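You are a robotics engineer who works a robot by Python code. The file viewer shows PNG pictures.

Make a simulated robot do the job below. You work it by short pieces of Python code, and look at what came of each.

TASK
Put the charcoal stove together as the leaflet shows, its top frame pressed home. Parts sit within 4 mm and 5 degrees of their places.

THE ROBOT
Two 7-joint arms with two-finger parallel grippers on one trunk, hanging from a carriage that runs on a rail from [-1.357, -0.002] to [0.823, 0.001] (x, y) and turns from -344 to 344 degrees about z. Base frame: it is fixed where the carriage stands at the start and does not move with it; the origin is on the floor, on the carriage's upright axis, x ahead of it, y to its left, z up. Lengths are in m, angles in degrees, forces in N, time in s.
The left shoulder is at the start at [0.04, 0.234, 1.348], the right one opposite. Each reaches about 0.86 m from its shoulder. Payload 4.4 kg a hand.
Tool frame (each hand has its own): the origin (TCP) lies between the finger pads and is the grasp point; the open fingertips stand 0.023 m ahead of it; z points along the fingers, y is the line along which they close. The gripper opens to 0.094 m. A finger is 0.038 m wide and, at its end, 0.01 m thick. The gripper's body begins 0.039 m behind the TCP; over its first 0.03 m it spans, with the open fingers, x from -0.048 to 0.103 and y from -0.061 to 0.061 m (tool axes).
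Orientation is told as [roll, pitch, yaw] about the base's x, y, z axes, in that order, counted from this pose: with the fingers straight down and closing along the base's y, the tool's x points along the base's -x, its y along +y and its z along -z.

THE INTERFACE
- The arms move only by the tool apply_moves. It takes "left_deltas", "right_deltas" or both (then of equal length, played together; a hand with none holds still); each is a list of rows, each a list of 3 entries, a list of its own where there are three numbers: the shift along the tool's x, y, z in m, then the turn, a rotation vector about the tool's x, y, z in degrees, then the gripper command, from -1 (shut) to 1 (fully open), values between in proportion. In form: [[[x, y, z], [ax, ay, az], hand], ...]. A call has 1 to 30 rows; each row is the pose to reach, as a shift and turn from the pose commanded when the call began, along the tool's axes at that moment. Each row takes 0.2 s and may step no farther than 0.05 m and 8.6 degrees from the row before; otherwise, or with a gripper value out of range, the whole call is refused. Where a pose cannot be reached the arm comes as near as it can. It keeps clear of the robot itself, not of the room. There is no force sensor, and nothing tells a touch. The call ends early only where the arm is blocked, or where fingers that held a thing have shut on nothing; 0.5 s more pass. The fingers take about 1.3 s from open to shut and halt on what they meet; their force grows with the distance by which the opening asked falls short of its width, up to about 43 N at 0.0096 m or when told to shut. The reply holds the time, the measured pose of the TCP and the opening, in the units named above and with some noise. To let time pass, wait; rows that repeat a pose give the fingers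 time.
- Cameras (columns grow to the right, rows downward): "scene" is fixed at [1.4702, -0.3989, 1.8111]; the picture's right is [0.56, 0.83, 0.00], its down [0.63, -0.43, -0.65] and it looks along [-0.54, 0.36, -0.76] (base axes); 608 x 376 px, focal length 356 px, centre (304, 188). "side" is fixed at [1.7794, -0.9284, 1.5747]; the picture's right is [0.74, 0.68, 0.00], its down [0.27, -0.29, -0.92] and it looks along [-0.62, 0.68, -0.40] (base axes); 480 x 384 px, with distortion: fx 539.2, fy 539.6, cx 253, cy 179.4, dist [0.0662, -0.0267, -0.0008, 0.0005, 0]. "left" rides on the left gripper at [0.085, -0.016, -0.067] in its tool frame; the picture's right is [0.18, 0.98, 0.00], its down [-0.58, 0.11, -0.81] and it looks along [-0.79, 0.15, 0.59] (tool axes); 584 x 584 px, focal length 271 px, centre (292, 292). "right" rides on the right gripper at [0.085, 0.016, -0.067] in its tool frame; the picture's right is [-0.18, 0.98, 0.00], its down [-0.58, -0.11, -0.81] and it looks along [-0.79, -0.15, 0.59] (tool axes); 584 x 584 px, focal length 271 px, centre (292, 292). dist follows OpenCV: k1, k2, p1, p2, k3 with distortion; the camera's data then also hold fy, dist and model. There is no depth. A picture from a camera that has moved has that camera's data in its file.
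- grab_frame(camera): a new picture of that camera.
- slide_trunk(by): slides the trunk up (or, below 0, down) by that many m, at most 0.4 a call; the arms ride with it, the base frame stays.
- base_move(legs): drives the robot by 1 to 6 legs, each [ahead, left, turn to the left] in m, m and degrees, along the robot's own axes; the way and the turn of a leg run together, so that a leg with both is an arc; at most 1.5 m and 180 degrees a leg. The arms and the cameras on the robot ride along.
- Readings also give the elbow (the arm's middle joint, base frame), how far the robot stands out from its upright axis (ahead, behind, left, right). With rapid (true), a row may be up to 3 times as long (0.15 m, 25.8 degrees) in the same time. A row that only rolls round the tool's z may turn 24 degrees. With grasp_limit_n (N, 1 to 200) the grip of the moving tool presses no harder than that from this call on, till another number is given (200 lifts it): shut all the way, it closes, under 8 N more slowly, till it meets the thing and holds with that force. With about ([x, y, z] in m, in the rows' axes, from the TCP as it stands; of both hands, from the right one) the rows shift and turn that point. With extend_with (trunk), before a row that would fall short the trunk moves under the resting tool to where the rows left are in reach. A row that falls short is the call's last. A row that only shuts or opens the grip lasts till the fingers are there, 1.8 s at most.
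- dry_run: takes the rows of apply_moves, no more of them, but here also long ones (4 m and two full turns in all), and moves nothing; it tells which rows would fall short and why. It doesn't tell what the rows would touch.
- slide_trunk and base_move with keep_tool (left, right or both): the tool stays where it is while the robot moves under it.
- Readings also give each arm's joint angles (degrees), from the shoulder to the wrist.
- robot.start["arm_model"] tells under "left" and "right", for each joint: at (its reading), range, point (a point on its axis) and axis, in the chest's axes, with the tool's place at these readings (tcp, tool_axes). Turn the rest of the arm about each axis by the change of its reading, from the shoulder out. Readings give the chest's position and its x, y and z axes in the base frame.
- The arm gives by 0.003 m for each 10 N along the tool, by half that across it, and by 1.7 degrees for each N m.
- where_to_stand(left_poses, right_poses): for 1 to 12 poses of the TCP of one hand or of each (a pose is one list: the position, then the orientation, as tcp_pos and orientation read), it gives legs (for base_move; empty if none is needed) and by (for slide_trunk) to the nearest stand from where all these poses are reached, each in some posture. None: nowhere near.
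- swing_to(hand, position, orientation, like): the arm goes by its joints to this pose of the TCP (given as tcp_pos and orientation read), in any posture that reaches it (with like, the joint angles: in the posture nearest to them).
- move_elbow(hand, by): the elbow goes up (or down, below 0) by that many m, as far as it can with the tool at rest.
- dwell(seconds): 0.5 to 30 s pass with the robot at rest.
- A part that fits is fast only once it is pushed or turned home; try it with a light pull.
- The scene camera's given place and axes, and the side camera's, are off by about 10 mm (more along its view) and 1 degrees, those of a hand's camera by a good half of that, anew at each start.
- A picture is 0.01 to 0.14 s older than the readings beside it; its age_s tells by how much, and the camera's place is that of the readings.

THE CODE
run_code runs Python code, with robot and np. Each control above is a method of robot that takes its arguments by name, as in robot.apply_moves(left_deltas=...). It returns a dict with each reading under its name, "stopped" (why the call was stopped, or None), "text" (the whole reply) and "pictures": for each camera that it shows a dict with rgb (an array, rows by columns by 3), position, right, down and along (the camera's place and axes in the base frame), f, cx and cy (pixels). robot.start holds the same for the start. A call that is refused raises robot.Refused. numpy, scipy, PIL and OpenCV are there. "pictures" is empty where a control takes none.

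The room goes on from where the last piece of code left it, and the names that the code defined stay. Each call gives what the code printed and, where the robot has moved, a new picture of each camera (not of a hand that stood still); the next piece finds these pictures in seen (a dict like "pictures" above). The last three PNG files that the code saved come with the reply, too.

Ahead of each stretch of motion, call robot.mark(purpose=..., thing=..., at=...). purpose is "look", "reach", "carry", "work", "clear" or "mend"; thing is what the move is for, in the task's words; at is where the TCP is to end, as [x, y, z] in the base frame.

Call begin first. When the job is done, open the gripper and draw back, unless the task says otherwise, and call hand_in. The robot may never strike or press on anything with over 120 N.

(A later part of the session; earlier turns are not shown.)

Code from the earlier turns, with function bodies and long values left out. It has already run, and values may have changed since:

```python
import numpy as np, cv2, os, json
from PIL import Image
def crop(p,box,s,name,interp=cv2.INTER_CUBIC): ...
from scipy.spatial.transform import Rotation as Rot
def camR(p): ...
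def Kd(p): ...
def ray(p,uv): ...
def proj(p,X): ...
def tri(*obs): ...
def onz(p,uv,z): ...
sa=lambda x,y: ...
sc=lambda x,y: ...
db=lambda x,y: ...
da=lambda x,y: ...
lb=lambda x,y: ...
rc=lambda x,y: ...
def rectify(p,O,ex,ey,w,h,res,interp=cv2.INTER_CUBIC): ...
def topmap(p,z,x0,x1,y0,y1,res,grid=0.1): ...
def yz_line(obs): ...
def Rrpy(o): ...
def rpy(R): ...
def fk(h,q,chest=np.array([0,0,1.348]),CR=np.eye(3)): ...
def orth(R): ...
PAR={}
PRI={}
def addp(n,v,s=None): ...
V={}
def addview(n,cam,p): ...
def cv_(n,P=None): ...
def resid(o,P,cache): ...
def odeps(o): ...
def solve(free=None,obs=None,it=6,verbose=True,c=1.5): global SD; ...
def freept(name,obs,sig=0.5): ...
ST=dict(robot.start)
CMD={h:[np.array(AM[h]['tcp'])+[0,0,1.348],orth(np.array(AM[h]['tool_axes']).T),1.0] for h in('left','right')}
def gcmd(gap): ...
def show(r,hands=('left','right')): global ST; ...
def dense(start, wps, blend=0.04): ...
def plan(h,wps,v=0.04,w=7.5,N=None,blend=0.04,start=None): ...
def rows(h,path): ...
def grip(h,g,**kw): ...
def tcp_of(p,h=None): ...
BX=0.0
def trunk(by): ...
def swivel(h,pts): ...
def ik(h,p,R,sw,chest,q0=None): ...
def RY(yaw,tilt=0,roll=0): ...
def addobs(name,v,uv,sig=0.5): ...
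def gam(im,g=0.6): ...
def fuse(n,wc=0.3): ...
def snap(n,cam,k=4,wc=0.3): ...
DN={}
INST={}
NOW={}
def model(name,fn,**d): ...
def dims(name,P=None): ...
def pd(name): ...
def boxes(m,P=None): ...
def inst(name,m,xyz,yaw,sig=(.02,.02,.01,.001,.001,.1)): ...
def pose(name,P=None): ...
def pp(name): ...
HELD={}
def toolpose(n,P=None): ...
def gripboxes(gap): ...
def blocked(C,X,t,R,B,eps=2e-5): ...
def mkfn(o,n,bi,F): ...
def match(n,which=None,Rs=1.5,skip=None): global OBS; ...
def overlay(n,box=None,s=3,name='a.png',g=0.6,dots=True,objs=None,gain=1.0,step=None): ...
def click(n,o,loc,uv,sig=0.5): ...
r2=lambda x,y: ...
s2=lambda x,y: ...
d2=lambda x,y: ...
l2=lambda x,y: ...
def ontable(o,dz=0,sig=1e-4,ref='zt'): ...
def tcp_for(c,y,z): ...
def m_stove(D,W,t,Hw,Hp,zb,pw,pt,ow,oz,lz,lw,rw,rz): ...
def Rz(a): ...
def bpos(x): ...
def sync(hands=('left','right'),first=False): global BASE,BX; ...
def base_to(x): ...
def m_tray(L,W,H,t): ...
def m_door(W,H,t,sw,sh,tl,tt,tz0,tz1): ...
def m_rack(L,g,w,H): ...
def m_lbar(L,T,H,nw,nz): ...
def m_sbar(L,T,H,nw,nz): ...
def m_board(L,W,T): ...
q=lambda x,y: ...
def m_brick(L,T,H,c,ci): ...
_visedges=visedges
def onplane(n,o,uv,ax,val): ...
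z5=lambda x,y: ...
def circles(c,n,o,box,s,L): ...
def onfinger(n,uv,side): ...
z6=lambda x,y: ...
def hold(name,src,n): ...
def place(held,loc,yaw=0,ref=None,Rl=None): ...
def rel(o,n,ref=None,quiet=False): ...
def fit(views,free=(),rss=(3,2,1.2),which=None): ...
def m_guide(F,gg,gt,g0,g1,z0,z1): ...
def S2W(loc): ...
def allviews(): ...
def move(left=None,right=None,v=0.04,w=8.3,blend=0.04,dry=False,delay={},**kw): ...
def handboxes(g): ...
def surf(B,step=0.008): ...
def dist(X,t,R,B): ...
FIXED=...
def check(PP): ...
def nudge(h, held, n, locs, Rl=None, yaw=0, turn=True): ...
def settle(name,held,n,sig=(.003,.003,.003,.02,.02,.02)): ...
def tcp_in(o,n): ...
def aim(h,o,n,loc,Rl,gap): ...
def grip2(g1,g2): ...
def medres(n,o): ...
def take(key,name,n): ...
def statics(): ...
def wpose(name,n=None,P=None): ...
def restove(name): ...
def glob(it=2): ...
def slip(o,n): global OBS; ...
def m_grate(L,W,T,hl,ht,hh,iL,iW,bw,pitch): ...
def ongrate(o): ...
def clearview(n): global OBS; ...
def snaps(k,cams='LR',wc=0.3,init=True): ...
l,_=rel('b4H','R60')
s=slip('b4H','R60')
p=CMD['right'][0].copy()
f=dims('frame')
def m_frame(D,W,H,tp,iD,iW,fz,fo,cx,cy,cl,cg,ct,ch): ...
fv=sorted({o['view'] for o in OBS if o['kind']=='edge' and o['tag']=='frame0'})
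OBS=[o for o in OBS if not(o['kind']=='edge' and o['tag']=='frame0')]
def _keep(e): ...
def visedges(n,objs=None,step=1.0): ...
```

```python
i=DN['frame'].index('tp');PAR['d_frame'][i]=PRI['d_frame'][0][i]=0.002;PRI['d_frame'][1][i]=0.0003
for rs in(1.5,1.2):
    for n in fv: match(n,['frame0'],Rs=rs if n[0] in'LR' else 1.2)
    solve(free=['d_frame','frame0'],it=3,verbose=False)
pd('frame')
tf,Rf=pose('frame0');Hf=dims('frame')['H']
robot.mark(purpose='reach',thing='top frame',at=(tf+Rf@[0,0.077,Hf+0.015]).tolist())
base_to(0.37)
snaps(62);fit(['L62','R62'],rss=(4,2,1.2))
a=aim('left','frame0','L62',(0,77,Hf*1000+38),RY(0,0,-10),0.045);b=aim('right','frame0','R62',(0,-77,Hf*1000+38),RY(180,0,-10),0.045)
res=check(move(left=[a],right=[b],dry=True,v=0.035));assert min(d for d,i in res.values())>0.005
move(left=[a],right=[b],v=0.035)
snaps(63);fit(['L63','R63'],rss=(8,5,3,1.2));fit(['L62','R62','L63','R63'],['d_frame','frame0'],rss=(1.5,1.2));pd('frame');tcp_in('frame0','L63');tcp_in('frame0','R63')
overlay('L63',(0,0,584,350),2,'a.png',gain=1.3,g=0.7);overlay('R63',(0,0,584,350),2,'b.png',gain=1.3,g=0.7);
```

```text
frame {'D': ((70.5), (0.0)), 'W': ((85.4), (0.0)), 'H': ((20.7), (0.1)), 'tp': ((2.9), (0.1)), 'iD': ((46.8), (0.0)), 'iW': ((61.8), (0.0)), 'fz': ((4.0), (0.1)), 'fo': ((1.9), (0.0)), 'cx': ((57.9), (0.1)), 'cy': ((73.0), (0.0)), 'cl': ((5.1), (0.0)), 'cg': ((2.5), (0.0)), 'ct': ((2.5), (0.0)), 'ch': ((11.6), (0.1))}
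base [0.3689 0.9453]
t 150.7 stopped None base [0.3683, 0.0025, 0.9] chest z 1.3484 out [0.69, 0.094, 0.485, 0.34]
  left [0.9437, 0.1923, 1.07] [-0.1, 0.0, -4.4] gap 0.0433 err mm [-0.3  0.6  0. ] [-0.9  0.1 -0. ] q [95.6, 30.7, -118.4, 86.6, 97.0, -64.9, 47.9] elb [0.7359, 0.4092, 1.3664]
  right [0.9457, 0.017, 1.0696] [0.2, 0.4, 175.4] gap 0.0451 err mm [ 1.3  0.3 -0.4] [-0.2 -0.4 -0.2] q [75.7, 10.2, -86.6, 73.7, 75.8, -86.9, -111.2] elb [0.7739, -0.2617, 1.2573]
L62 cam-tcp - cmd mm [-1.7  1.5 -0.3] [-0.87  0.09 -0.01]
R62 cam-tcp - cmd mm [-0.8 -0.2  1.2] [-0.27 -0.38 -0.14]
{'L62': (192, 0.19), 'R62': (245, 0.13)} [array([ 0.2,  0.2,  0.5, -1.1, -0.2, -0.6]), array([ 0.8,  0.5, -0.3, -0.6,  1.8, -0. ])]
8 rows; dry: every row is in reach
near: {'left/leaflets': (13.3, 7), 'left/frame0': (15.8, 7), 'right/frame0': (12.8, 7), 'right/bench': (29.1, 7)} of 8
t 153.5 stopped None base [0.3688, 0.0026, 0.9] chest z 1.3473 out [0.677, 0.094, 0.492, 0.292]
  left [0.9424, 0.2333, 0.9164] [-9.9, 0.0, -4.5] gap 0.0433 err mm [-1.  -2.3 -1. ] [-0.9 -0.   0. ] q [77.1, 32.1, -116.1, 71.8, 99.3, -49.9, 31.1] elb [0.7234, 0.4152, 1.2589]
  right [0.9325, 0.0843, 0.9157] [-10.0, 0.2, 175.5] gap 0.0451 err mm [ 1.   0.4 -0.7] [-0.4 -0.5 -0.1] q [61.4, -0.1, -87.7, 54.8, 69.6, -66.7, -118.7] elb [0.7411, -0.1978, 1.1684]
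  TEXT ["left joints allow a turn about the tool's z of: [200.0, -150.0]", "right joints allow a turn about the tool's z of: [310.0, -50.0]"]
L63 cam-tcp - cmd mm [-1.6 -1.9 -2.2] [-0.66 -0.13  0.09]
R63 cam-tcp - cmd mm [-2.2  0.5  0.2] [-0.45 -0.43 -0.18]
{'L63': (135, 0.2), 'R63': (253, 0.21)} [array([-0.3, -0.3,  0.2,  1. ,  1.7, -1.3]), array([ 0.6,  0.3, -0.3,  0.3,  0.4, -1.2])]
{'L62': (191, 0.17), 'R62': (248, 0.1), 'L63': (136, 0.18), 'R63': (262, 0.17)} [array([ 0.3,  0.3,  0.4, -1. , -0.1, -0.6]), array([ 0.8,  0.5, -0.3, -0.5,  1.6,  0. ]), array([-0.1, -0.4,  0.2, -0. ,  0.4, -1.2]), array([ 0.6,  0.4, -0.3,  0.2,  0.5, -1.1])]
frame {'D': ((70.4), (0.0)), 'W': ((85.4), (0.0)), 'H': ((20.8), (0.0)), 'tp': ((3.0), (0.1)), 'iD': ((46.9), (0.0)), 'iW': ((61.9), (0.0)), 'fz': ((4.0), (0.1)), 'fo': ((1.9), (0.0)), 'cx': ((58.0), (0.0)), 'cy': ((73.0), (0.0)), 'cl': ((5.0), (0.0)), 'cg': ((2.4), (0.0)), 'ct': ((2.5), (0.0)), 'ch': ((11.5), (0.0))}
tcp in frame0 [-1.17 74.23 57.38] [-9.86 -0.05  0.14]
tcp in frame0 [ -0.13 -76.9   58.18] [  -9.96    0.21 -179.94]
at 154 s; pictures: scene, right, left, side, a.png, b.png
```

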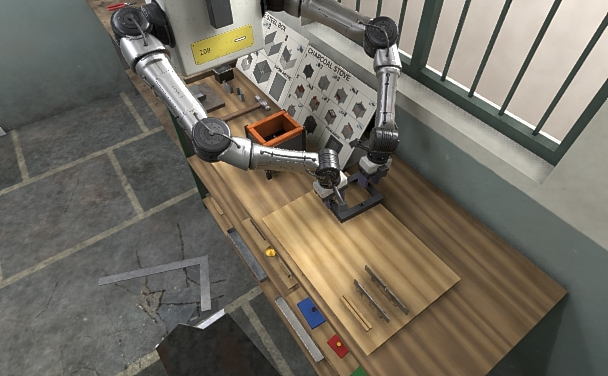

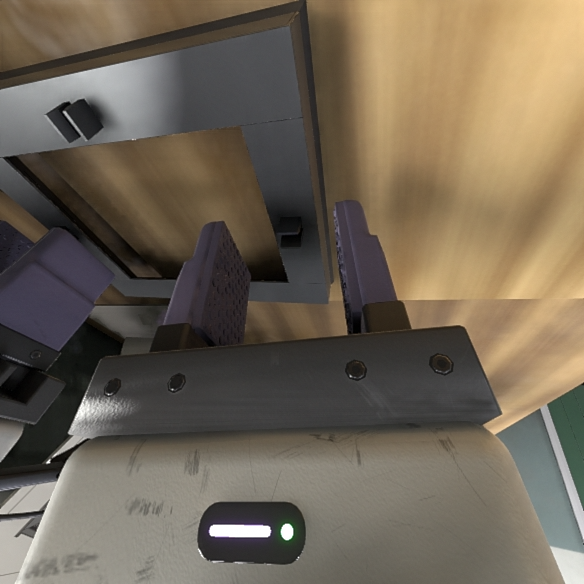

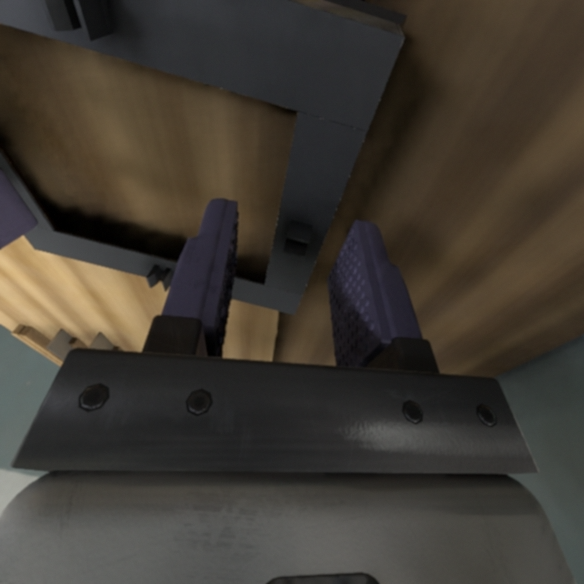

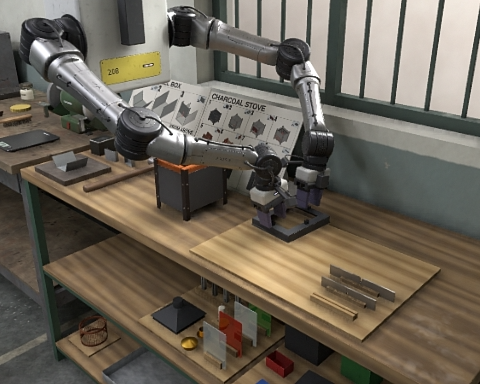

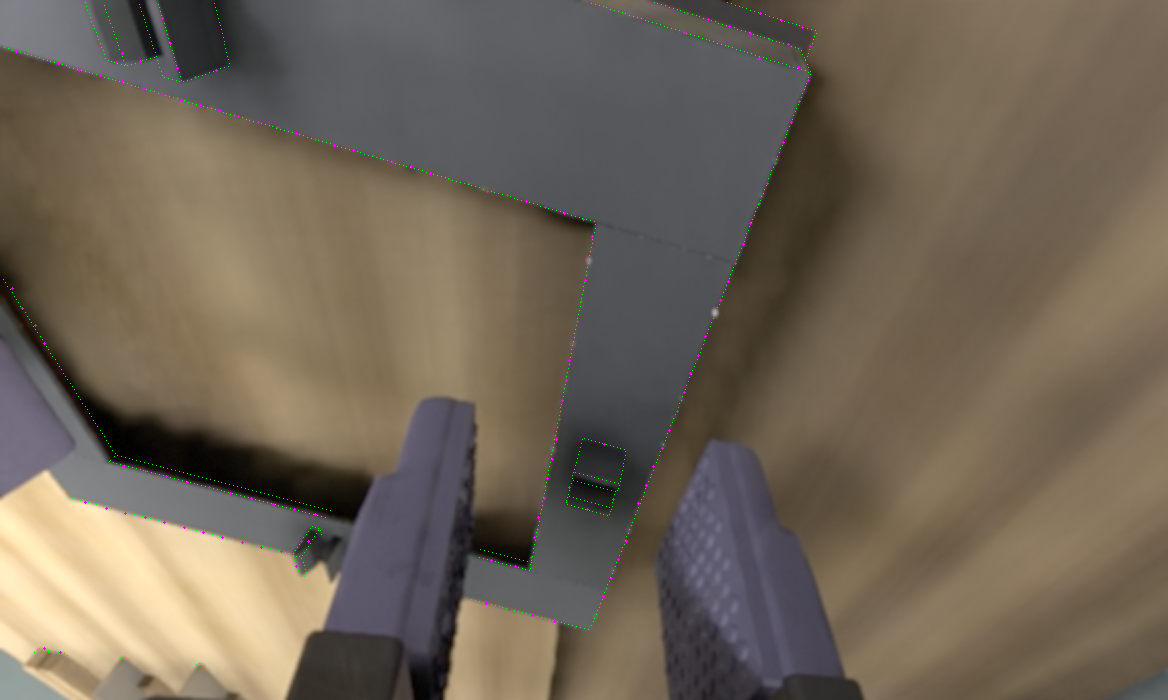

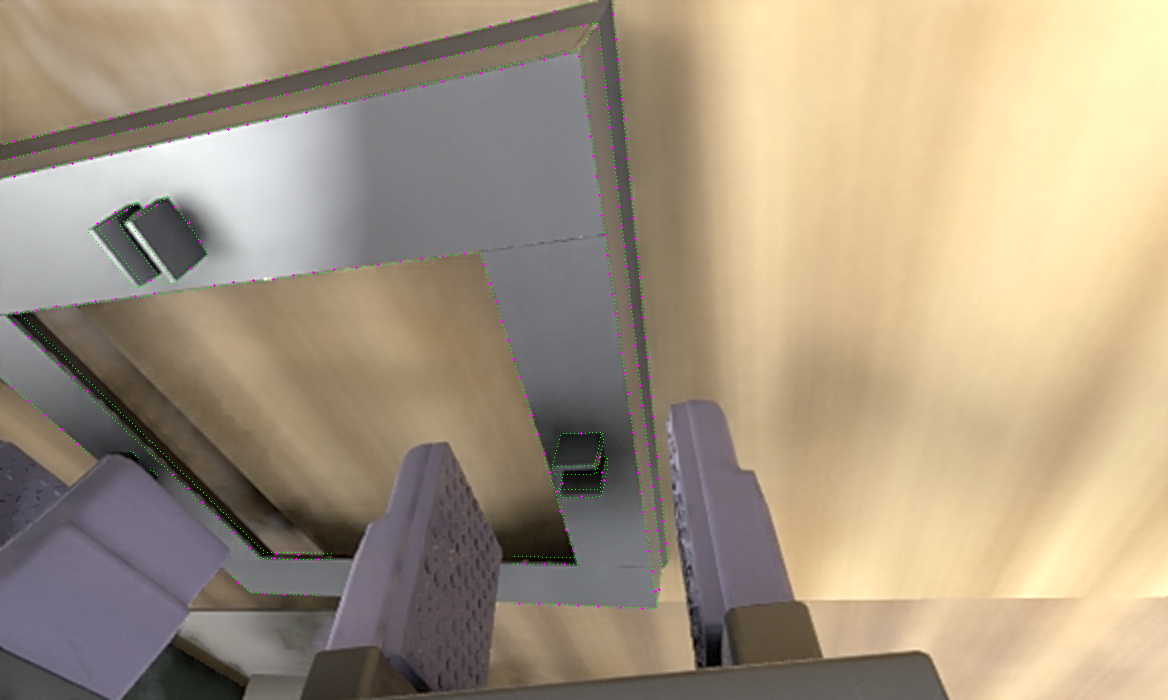

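```python
Hf=dims('frame')['H']*1000
a=aim('left','frame0','L63',(0,77.0,Hf+14.8),RY(0,0,-10),0.038);b=aim('right','frame0','R63',(0,-77.1,Hf+14.8),RY(180,0,-10),0.038)
move(left=[a],right=[b],v=0.012)
snaps(64);fit(['L64','R64'],rss=(8,5,3,1.2));tcp_in('frame0','L64');tcp_in('frame0','R64');print(medres('L64','frame0'),medres('R64','frame0'))
a=overlay('L64',(0,0,484,350),1.6,None,gain=1.5);b=overlay('R64',(0,0,484,350),1.6,None,g=0.8);Image.fromarray(np.hstack([a,b])).save('a.png')
```

```text
t 155.1 stopped None base [0.3688, 0.0026, 0.9] chest z 1.3473 out [0.677, 0.094, 0.484, 0.293]
  left [0.9442, 0.2375, 0.8944] [-10.2, 0.3, -4.5] gap 0.0373 err mm [-0.6 -0.8 -1.3] [-1.   0.3  0.2] q [74.2, 30.9, -114.9, 67.7, 100.3, -49.4, 27.8] elb [0.7221, 0.4081, 1.2444]
  right [0.9317, 0.0834, 0.8932] [-10.1, 0.1, 175.6] gap 0.0382 err mm [ 0.1 -0.3 -0.7] [-0.3 -0.6  0. ] q [59.5, -1.6, -87.8, 50.5, 69.3, -64.6, -121.4] elb [0.7339, -0.1841, 1.1572]
  TEXT ["left joints allow a turn about the tool's z of: [200.0, -150.0]", "right joints allow a turn about the tool's z of: [310.0, -50.0]"]
L64 cam-tcp - cmd mm [-2.  -0.3 -2.7] [-1.03  0.13  0.21]
R64 cam-tcp - cmd mm [-1.3 -1.8 -0.7] [-0.43 -0.61  0.03]
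{'L64': (144, 0.18), 'R64': (220, 0.14)} [array([-0.2,  0.4, -0.1, -0.2,  1. , -0.8]), array([ 1.3,  0.3, -1.2,  1.1, -0.1, -0.3])]
tcp in frame0 [ 0.39 77.89 36.44] [-10.26   0.24   0.11]
tcp in frame0 [  0.38 -78.61  35.6 ] [ -10.      0.17 -179.86]
0.18621156466023547 0.14102806855398362
at 155 s; pictures: scene, right, left, side, a.png
```

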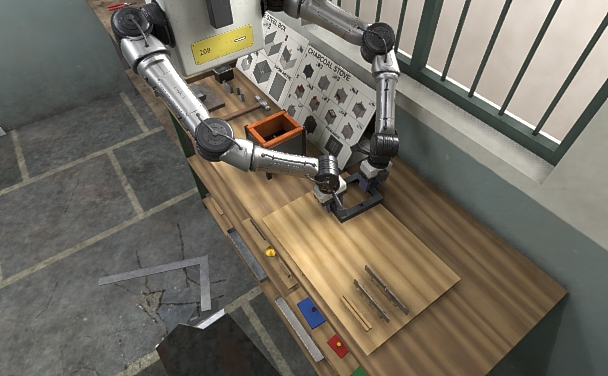

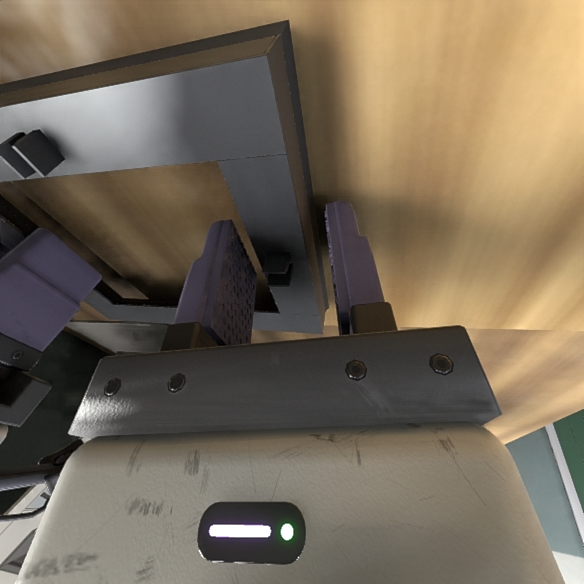

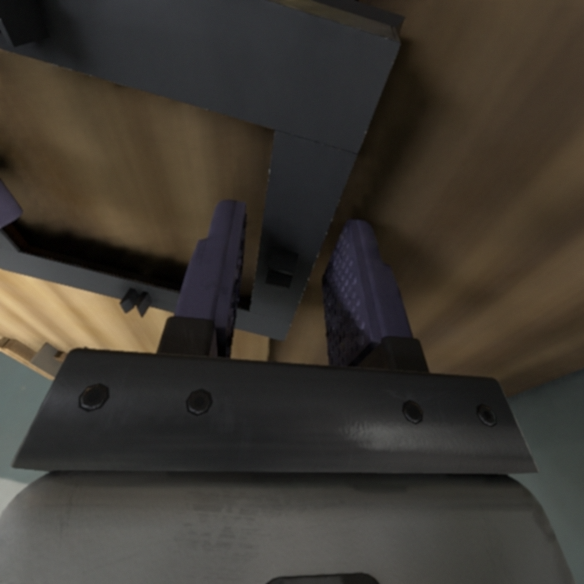

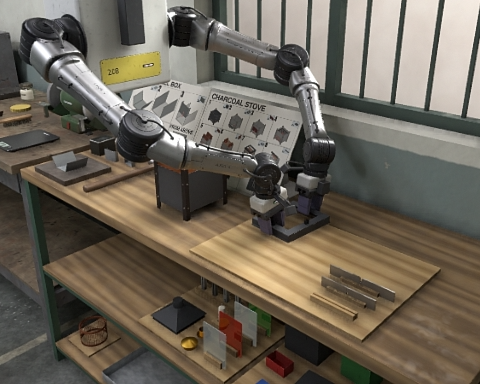

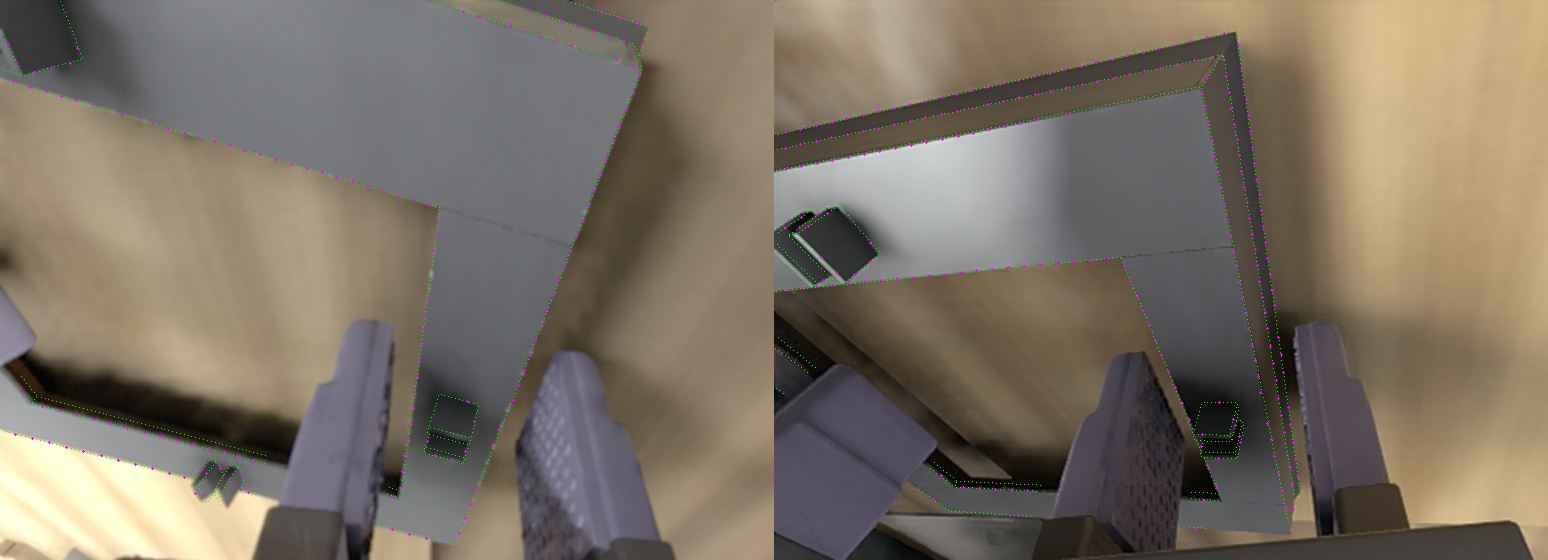

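```python
def small(h,d): return (CMD[h][0]+Rf@np.array(d)/1000,CMD[h][1])
A={'left':small('left',(0,-0.8,-0.9)),'right':small('right',(0,1.3,0))}
r=robot.apply_moves(**{h+'_deltas':rows(h,[(*A[h],gcmd(0.032)),(*A[h],-1)]) for h in A})
for h in A: CMD[h]=[A[h][0],A[h][1],-1]
show(r)
inst('frame1','frame',PAR['frame0'][:3],np.degrees(PAR['frame0'][5]),(.002,.002,.001,.01,.01,.02));NOW['frame']='frame1'
snaps(65,wc=0);fit(['L65','R65'],['frame1'],rss=(8,5,3,1.2));tcp_in('frame1','L65');tcp_in('frame1','R65');print(medres('L65','frame1'),medres('R65','frame1'))
a=overlay('L65',(0,0,484,350),1.6,None,gain=1.5);b=overlay('R65',(0,0,484,350),1.6,None,g=0.8);Image.fromarray(np.hstack([a,b])).save('a.png')
assert all(0.022<ST[h+'_finger_gap']<0.027 for h in A)
robot.mark(purpose='carry',thing='top frame',at=[0.6286,0.136,1.027])
def both(wps,c0,**kw):
    # wps: (new centre, rotation about the centre, blend); both hands move as one body
    W={h:[(np.array(w[0])+w[1]@(CMD[h][0]-c0),w[1]@CMD[h][1],CMD[h][2],w[2] if len(w)>2 else 0.002) for w in wps] for h in CMD}
    return move(**W,**kw)
c0=pose('frame1')[0]
both([(c0+[0,-0.006,0.03],np.eye(3))],c0,v=0.015)
inst('frame2','frame',c0+[0,-0.006,0.03],np.degrees(PAR['frame1'][5]),(.003,.003,.003,.02,.02,.02));NOW['frame']='frame2'
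snaps(66,wc=0);fit(['L66','R66'],['frame2'],rss=(8,5,3,1.2));tcp_in('frame2','L66');tcp_in('frame2','R66');pp('frame2')
a=overlay('L66',(0,0,484,350),1.6,None,gain=1.5);b=overlay('R66',(0,0,484,350),1.6,None,g=0.8);Image.fromarray(np.hstack([a,b])).save('a.png')
```

```text
t 155.8 stopped None base [0.3688, 0.0026, 0.9] chest z 1.3474 out [0.678, 0.094, 0.483, 0.293]
  left [0.9454, 0.2369, 0.8948] [-10.2, 0.3, -4.5] gap 0.0241 err mm [ 0.6 -0.6 -0. ] [-1.   0.3  0.2] q [74.2, 30.8, -114.8, 67.5, 100.2, -49.4, 27.8] elb [0.7224, 0.4078, 1.2419]
  right [0.9327, 0.0832, 0.8928] [-10.3, -0.3, 175.6] gap 0.0243 err mm [ 1.  -1.8 -1.1] [-0.1 -0.2  0. ] q [59.5, -1.8, -87.5, 49.9, 69.7, -64.8, -121.9] elb [0.732, -0.1841, 1.1577]
  TEXT ["left joints allow a turn about the tool's z of: [200.0, -150.0]", "right joints allow a turn about the tool's z of: [310.0, -50.0]"]
L65 cam-tcp - cmd mm [-1.5  0.7 -1.2] [-1.    0.18  0.15]
R65 cam-tcp - cmd mm [-2.  -3.2 -0.8] [-0.28 -0.14 -0.01]
{'L65': (119, 0.17), 'R65': (183, 0.15)} [array([ 0.1, -0.1, -0.2, -0.6, -0.4, -0.7]), array([ 0. , -0.2, -0.2, -0.8, -0.7, -0.1])]
tcp in frame1 [ 0.27 77.26 36.36] [-10.16   0.43  -0.01]
tcp in frame1 [ -0.38 -77.54  34.53] [ -10.29   -0.62 -179.96]
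0.16674377977005697 0.15264119042966778
t 157.2 stopped None base [0.3688, 0.0026, 0.9] chest z 1.3472 out [0.679, 0.094, 0.491, 0.294]
  left [0.9455, 0.2305, 0.9237] [-9.9, 0.3, -4.3] gap 0.024 err mm [ 0.7 -1.  -1.1] [-0.7  0.2  0.4] q [78.2, 31.9, -116.4, 72.1, 100.1, -50.6, 31.4] elb [0.7279, 0.416, 1.265]
  right [0.9323, 0.0782, 0.9229] [-9.9, -0.2, 175.8] gap 0.0242 err mm [ 0.6 -0.8 -1. ] [-0.5 -0.3  0.2] q [61.6, 0.9, -86.8, 56.1, 69.8, -68.1, -119.0] elb [0.7423, -0.2052, 1.1702]
  TEXT ["left joints allow a turn about the tool's z of: [200.0, -150.0]", "right joints allow a turn about the tool's z of: [310.0, -50.0]"]
L66 cam-tcp - cmd mm [-0.6 -0.4 -0.6] [-0.7   0.09  0.46]
R66 cam-tcp - cmd mm [-2.7 -2.3 -0.5] [-0.43 -0.16  0.27]
{'L66': (146, 0.21), 'R66': (185, 0.19)} [array([ 0.8,  0.1, -0.6, -0.6,  0.5, -0.7]), array([ 0.1, -0.3, -1.2,  0.4, -0.3,  0.3])]
tcp in frame2 [ 0.2  77.15 36.34] [-9.71  0.21 -0.03]
tcp in frame2 [ -0.49 -77.59  35.08] [-10.1   -0.3  179.95]
frame2 [0.9391 0.1523 0.888 ] [-0.17 -0.02 -4.31] sd [0.24 0.22 0.19] [0.04 0.04 0.03]
at 157 s; pictures: scene, right, left, side, a.png
```

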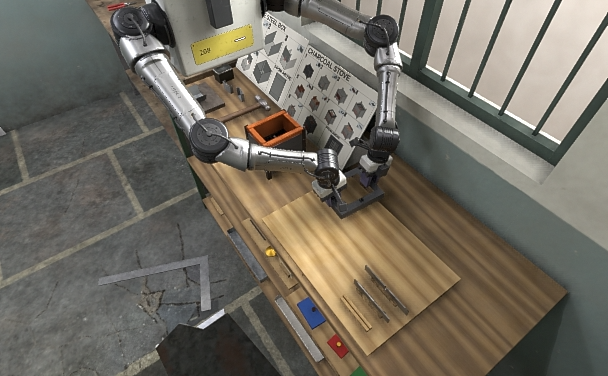

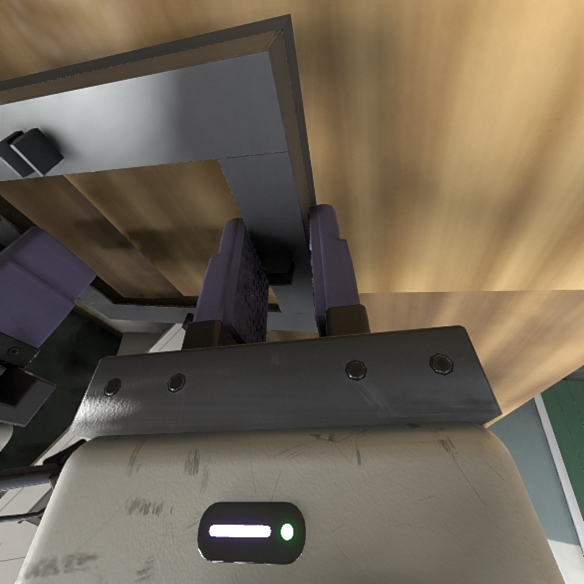

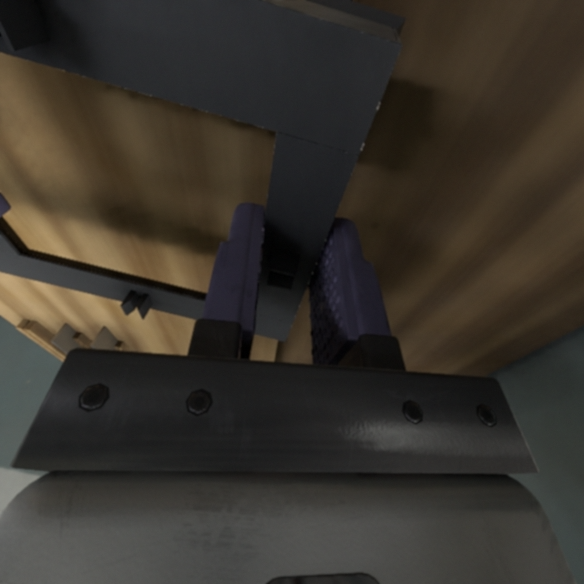

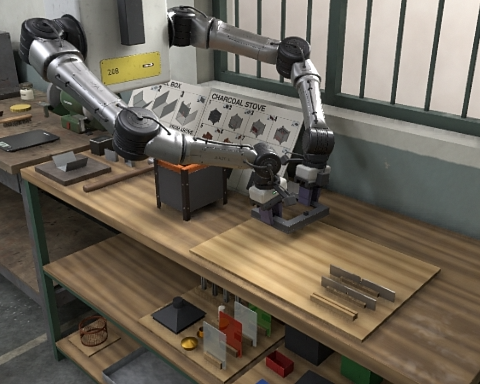

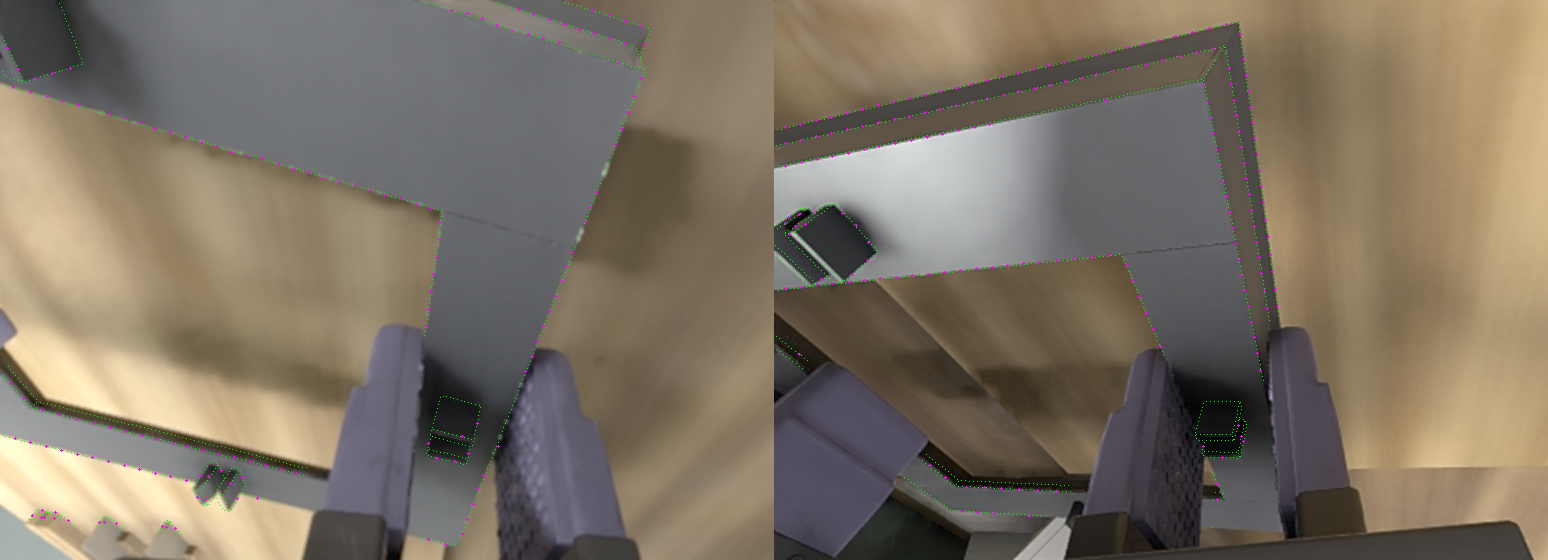

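```python
import inspect
print(CMD, BX, NOW)
pd('frame'); pd('stove') if 'stove' in globals().get('MODELS',{}) else None
```

```text
{'left': [array([0.9448, 0.2315, 0.9248]), array([[-0.9967,  0.0797, -0.015 ],
       [ 0.0811,  0.984 , -0.1585],
       [ 0.0022, -0.1592, -0.9872]]), np.float64(-1.0)], 'right': [array([0.9317, 0.079 , 0.9239]), array([[ 0.997 , -0.0775,  0.0049],
       [-0.0771, -0.9806,  0.1805],
       [-0.0091, -0.1803, -0.9836]]), np.float64(-1.0)]} 0.36888501543344226 {'stove': 'st4', 'drack': 'drack0', 'lbar': 'lbar0', 'sbar': 'sbar0', 'lrack': 'lrack0', 'srack': 'srack0', 'grate': 'grate1', 'frame': 'frame2', 'b1': 'b1s', 'b2': 'b2s', 'b3': 'b3s', 'b4': 'b4s'}
frame {'D': ((70.4), (0.0)), 'W': ((85.4), (0.0)), 'H': ((20.8), (0.0)), 'tp': ((3.0), (0.0)), 'iD': ((46.9), (0.0)), 'iW': ((61.9), (0.0)), 'fz': ((4.0), (0.0)), 'fo': ((1.9), (0.0)), 'cx': ((58.0), (0.0)), 'cy': ((73.0), (0.0)), 'cl': ((5.0), (0.0)), 'cg': ((2.4), (0.0)), 'ct': ((2.5), (0.0)), 'ch': ((11.5), (0.0))}
at 157 s; pictures: none, as the robot has not moved
```

```python
print([k for k in V][-6:])
print(INST['st4']); pd(INST['st4'])
for cam,nm in (('scene','a.png'),('left','b.png'),('right','c.png')):
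    p=robot.grab_frame(camera=cam)['pictures'][cam]['rgb']
    Image.fromarray(cv2.resize(p,None,fx=2,fy=2,interpolation=cv2.INTER_CUBIC)).save(nm)
c0=pose('frame2')[0];print(c0, pose('frame2')[1], HELD)
```

```text
['L64', 'R64', 'L65', 'R65', 'L66', 'R66']
stove
stove {'D': ((64.9), (0.0)), 'W': ((79.8), (0.0)), 't': ((1.5), (0.0)), 'Hw': ((144.4), (0.0)), 'Hp': ((159.6), (0.0)), 'zb': ((25.7), (0.0)), 'pw': ((15.1), (0.0)), 'pt': ((1.8), (0.0)), 'ow': ((47.1), (0.0)), 'oz': ((59.8), (0.0)), 'lz': ((83.5), (0.0)), 'lw': ((11.7), (0.0)), 'rw': ((47.1), (0.0)), 'rz': ((33.5), (0.0))}
[0.9391 0.1523 0.888 ] [[ 0.9972  0.0751 -0.0001]
 [-0.0751  0.9972  0.003 ]
 [ 0.0004 -0.003   1.    ]] {'trayH': 'left', 'doorH': 'right', 'grateH': 'left', 'b2H': 'right', 'tmp': 'right', 'b1H': 'right', 'b3H': 'left', 'b4H': 'right'}
at 157 s; pictures: a.png, b.png, c.png
```

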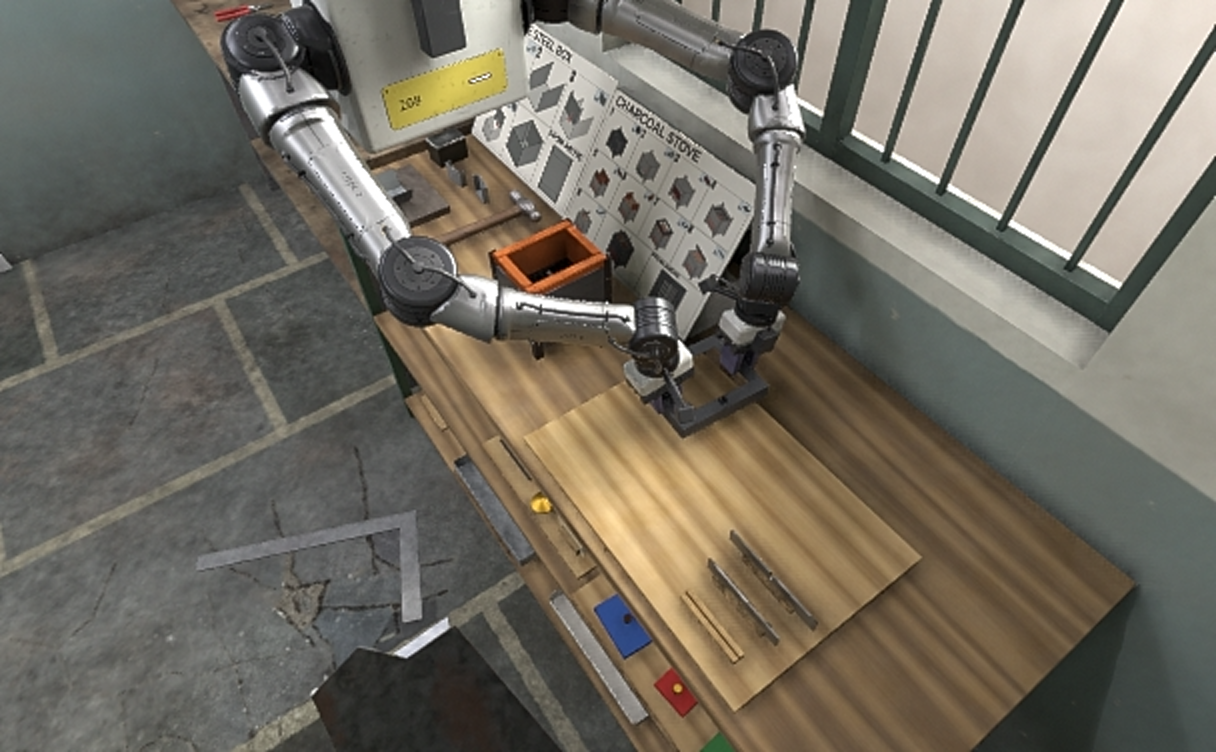

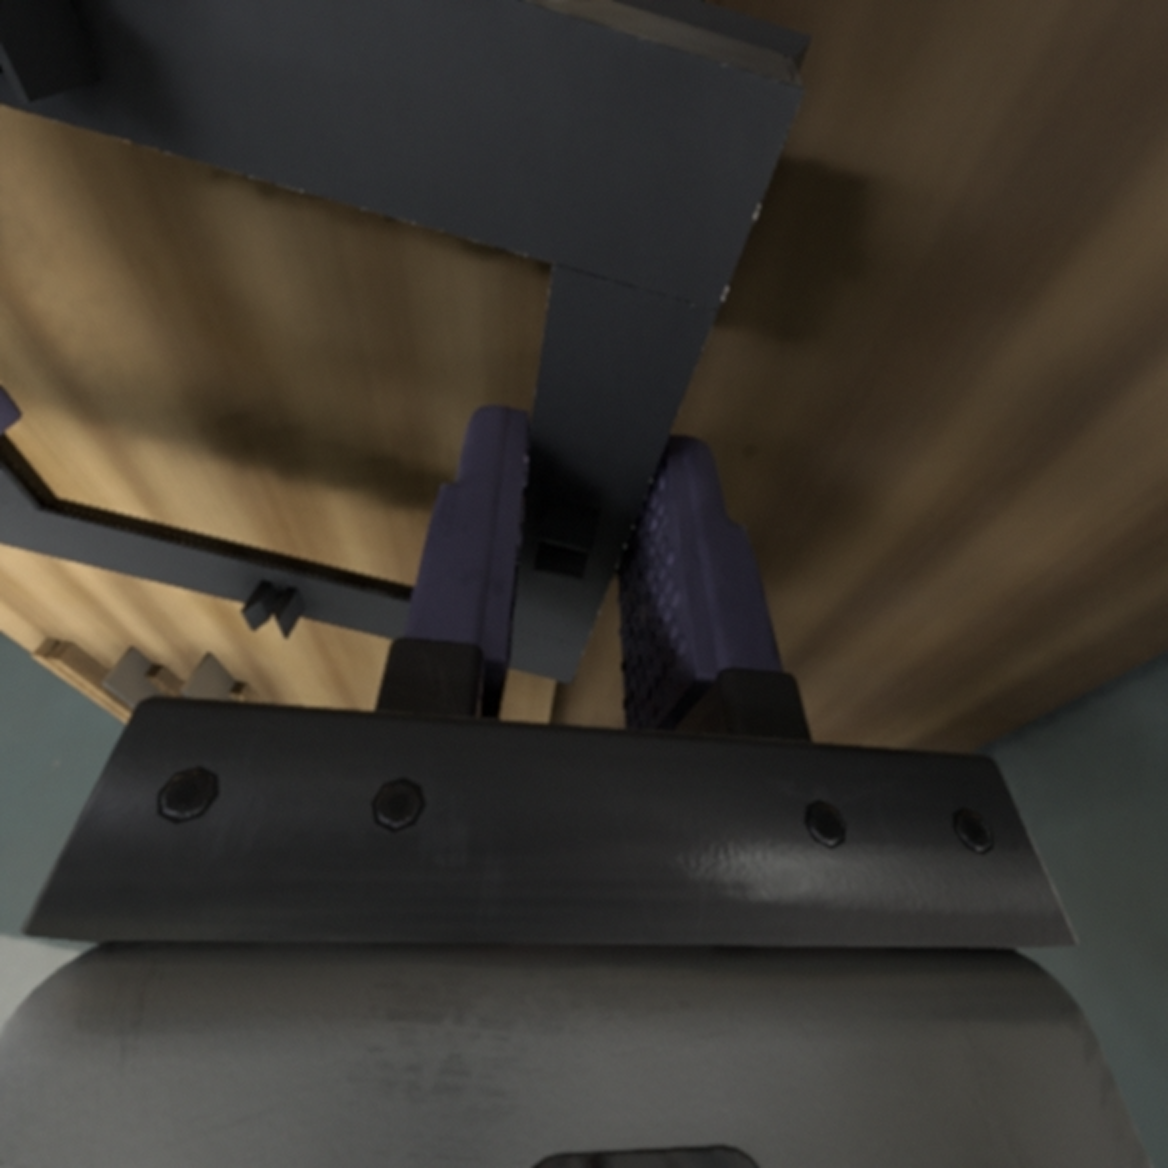

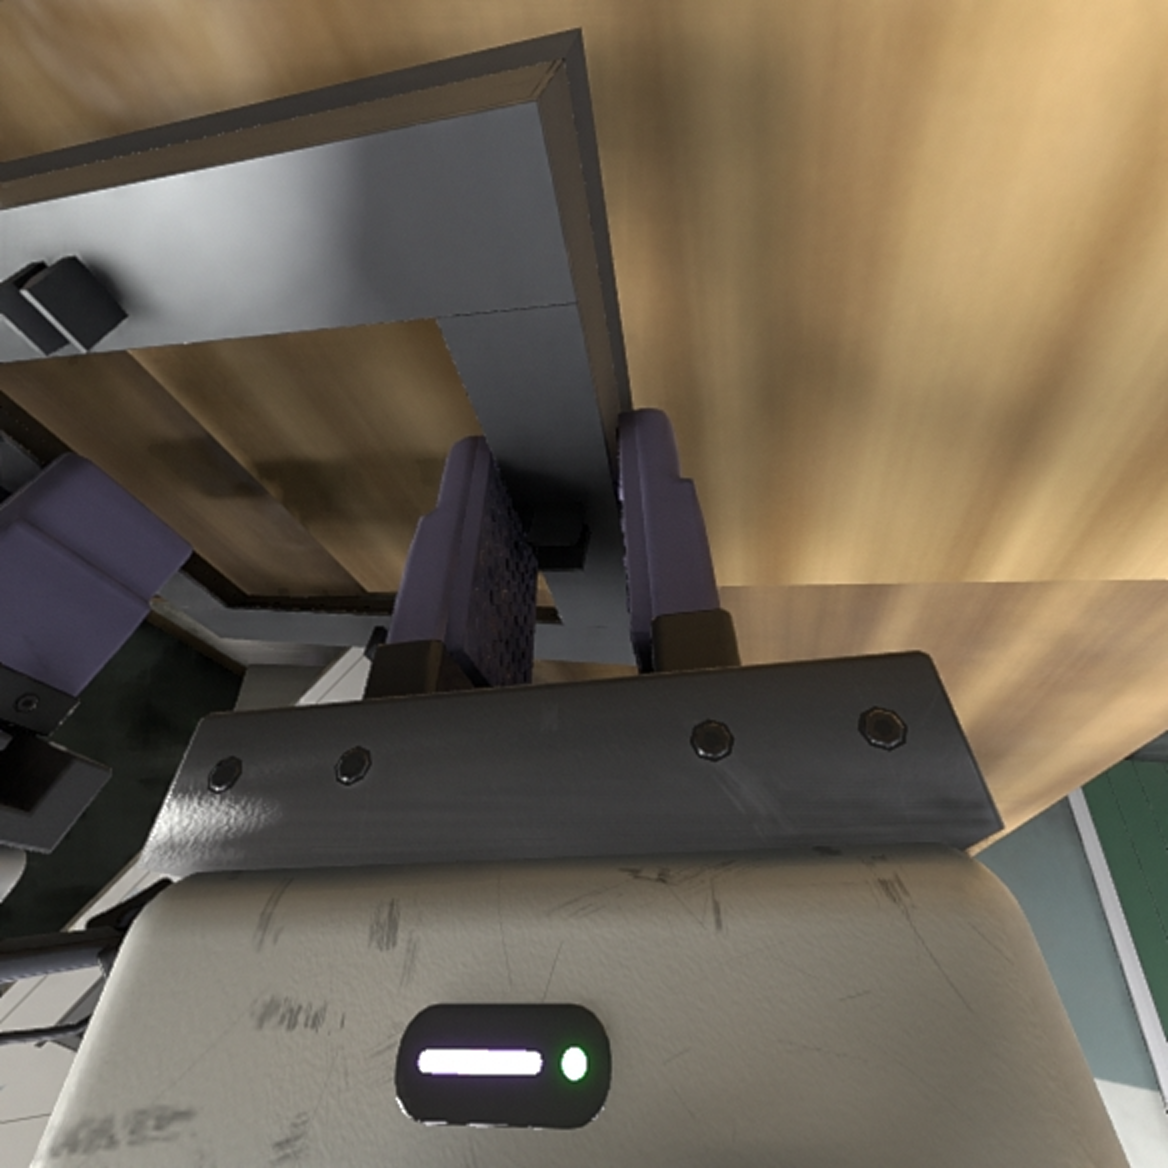

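```python
c0=pose('frame2')[0]
Rt=pose('st4')[1]@pose('frame2')[1].T
print(Rot.from_matrix(Rt).as_rotvec(degrees=True))
hold('frameH','frame2','R66');NOW['frame']='frameH'
PP=both([((0.9286,0.0594,1.035),Rt)],c0,v=0.025,dry=True)
check(PP);print(FIXED.keys())
# after base move
PP2={h:[(PP[h][-1][0]+[-d,0,0],PP[h][-1][1],PP[h][-1][2]) for d in np.linspace(0,0.3,16)] for h in PP}
check(PP2)
print(ST['text'])
# rigidity along path
for i in range(len(PP['left'])):
    a,b=PP['left'][i],PP['right'][i]
    print(np.round(1000*b[1].T@(a[0]-b[0]),2),np.round(Rot.from_matrix(b[1].T@a[1]).as_rotvec(degrees=True),2))
```

```text
[0.1179 0.0252 4.1525]
10 rows; dry: every row is in reach
near: {'left/leaflets': (15.3, 0), 'left/frameH': (1.2, 9), 'frameH/left': (-5.1, 4)} of 10
dict_keys(['leaflets', 'bench'])
near: {'left/frameH': (1.2, 0), 'frameH/left': (-5.0, 0), 'frameH/st4': (25.8, 15), 'frameH/b1s': (26.3, 15), 'frameH/b3s': (27.7, 10), 'frameH/b4s': (25.9, 15), 'frameH/b2s': (27.1, 14)} of 16
time: 157.2
left_tcp_pos: [0.9455, 0.2305, 0.9237]
left_orientation: [-9.9, 0.3, -4.3]
left_finger_gap: 0.024
left_joint angles: [78.2, 31.9, -116.4, 72.1, 100.1, -50.6, 31.4]
left_elbow: [0.7279, 0.416, 1.265]
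right_tcp_pos: [0.9323, 0.0782, 0.9229]
right_orientation: [-9.9, -0.2, 175.8]
right_finger_gap: 0.0242
right_joint angles: [61.6, 0.9, -86.8, 56.1, 69.8, -68.1, -119.0]
right_elbow: [0.7423, -0.2052, 1.1702]
left joints allow a turn about the tool's z of: [200.0, -150.0]
right joints allow a turn about the tool's z of: [310.0, -50.0]
trunk travel left (down, up): [-0.485, 0.285]
robot x, y, heading: [0.3688, 0.0026, 0.9]
stands out: [0.679, 0.094, 0.491, 0.294]
chest position: [0.3674, -0.0003, 1.3472]
chest axes: [[0.9999, 0.0148, -0.0002], [-0.0148, 0.9999, -0.0002], [0.0002, 0.0002, 1.0]]
[   1.22 -150.64   26.67] [  -0.63  -30.52 -177.16]
[   1.22 -150.61   26.67] [  -0.63  -30.52 -177.16]
[   1.22 -150.58   26.66] [  -0.63  -30.52 -177.16]
[   1.22 -150.56   26.66] [  -0.63  -30.52 -177.16]
[   1.22 -150.55   26.66] [  -0.63  -30.52 -177.16]
[   1.22 -150.56   26.66] [  -0.63  -30.52 -177.16]
[   1.22 -150.59   26.66] [  -0.63  -30.52 -177.16]
[   1.22 -150.62   26.67] [  -0.63  -30.52 -177.16]
[   1.22 -150.64   26.67] [  -0.63  -30.52 -177.16]
[   1.22 -150.65   26.68] [  -0.63  -30.52 -177.16]
at 157 s; pictures: scene, side
```

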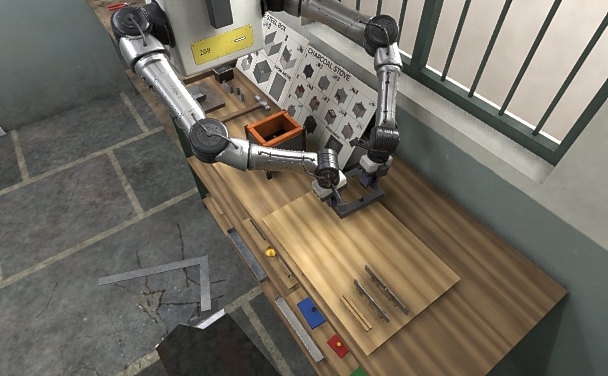

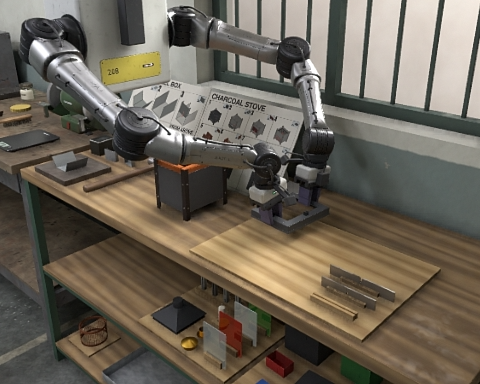

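```python
robot.mark(purpose='carry',thing='top frame',at=[0.6286,0.136,1.027])
r=both([((0.9286,0.0594,1.030),Rt)],c0,v=0.025)
print(ST['text'])
```

```text
t 159.6 stopped None base [0.3688, 0.0026, 0.9] chest z 1.3489 out [0.672, 0.094, 0.477, 0.403]
  left [0.9278, 0.1391, 1.0675] [-9.1, -0.1, -0.6] gap 0.0239 err mm [-0.7  0.5  0.5] [-0.1 -0.3 -0.1] q [92.9, 29.8, -114.4, 89.7, 98.6, -59.4, 54.8] elb [0.7431, 0.4018, 1.3527]
  right [0.9269, -0.0147, 1.0672] [-9.7, -0.1, 179.4] gap 0.0241 err mm [ 0.3 -0.4  1.5] [-0.8 -0.4 -0.3] q [71.8, 19.6, -82.9, 84.5, 77.1, -80.3, -115.0] elb [0.7589, -0.3217, 1.2428]
  TEXT ["left joints allow a turn about the tool's z of: [220.0, -120.0]", "right joints allow a turn about the tool's z of: [310.0, -50.0]"]
time: 159.6
left_tcp_pos: [0.9278, 0.1391, 1.0675]
left_orientation: [-9.1, -0.1, -0.6]
left_finger_gap: 0.0239
left_joint angles: [92.9, 29.8, -114.4, 89.7, 98.6, -59.4, 54.8]
left_elbow: [0.7431, 0.4018, 1.3527]
right_tcp_pos: [0.9269, -0.0147, 1.0672]
right_orientation: [-9.7, -0.1, 179.4]
right_finger_gap: 0.0241
right_joint angles: [71.8, 19.6, -82.9, 84.5, 77.1, -80.3, -115.0]
right_elbow: [0.7589, -0.3217, 1.2428]
left joints allow a turn about the tool's z of: [220.0, -120.0]
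right joints allow a turn about the tool's z of: [310.0, -50.0]
trunk travel left (down, up): [-0.485, 0.285]
robot x, y, heading: [0.3688, 0.0026, 0.9]
stands out: [0.672, 0.094, 0.477, 0.403]
chest position: [0.3691, 0.0015, 1.3489]
chest axes: [[0.9999, 0.0148, -0.0002], [-0.0148, 0.9999, 0.0], [0.0002, 0.0, 1.0]]
at 160 s; pictures: scene, right, left, side
```

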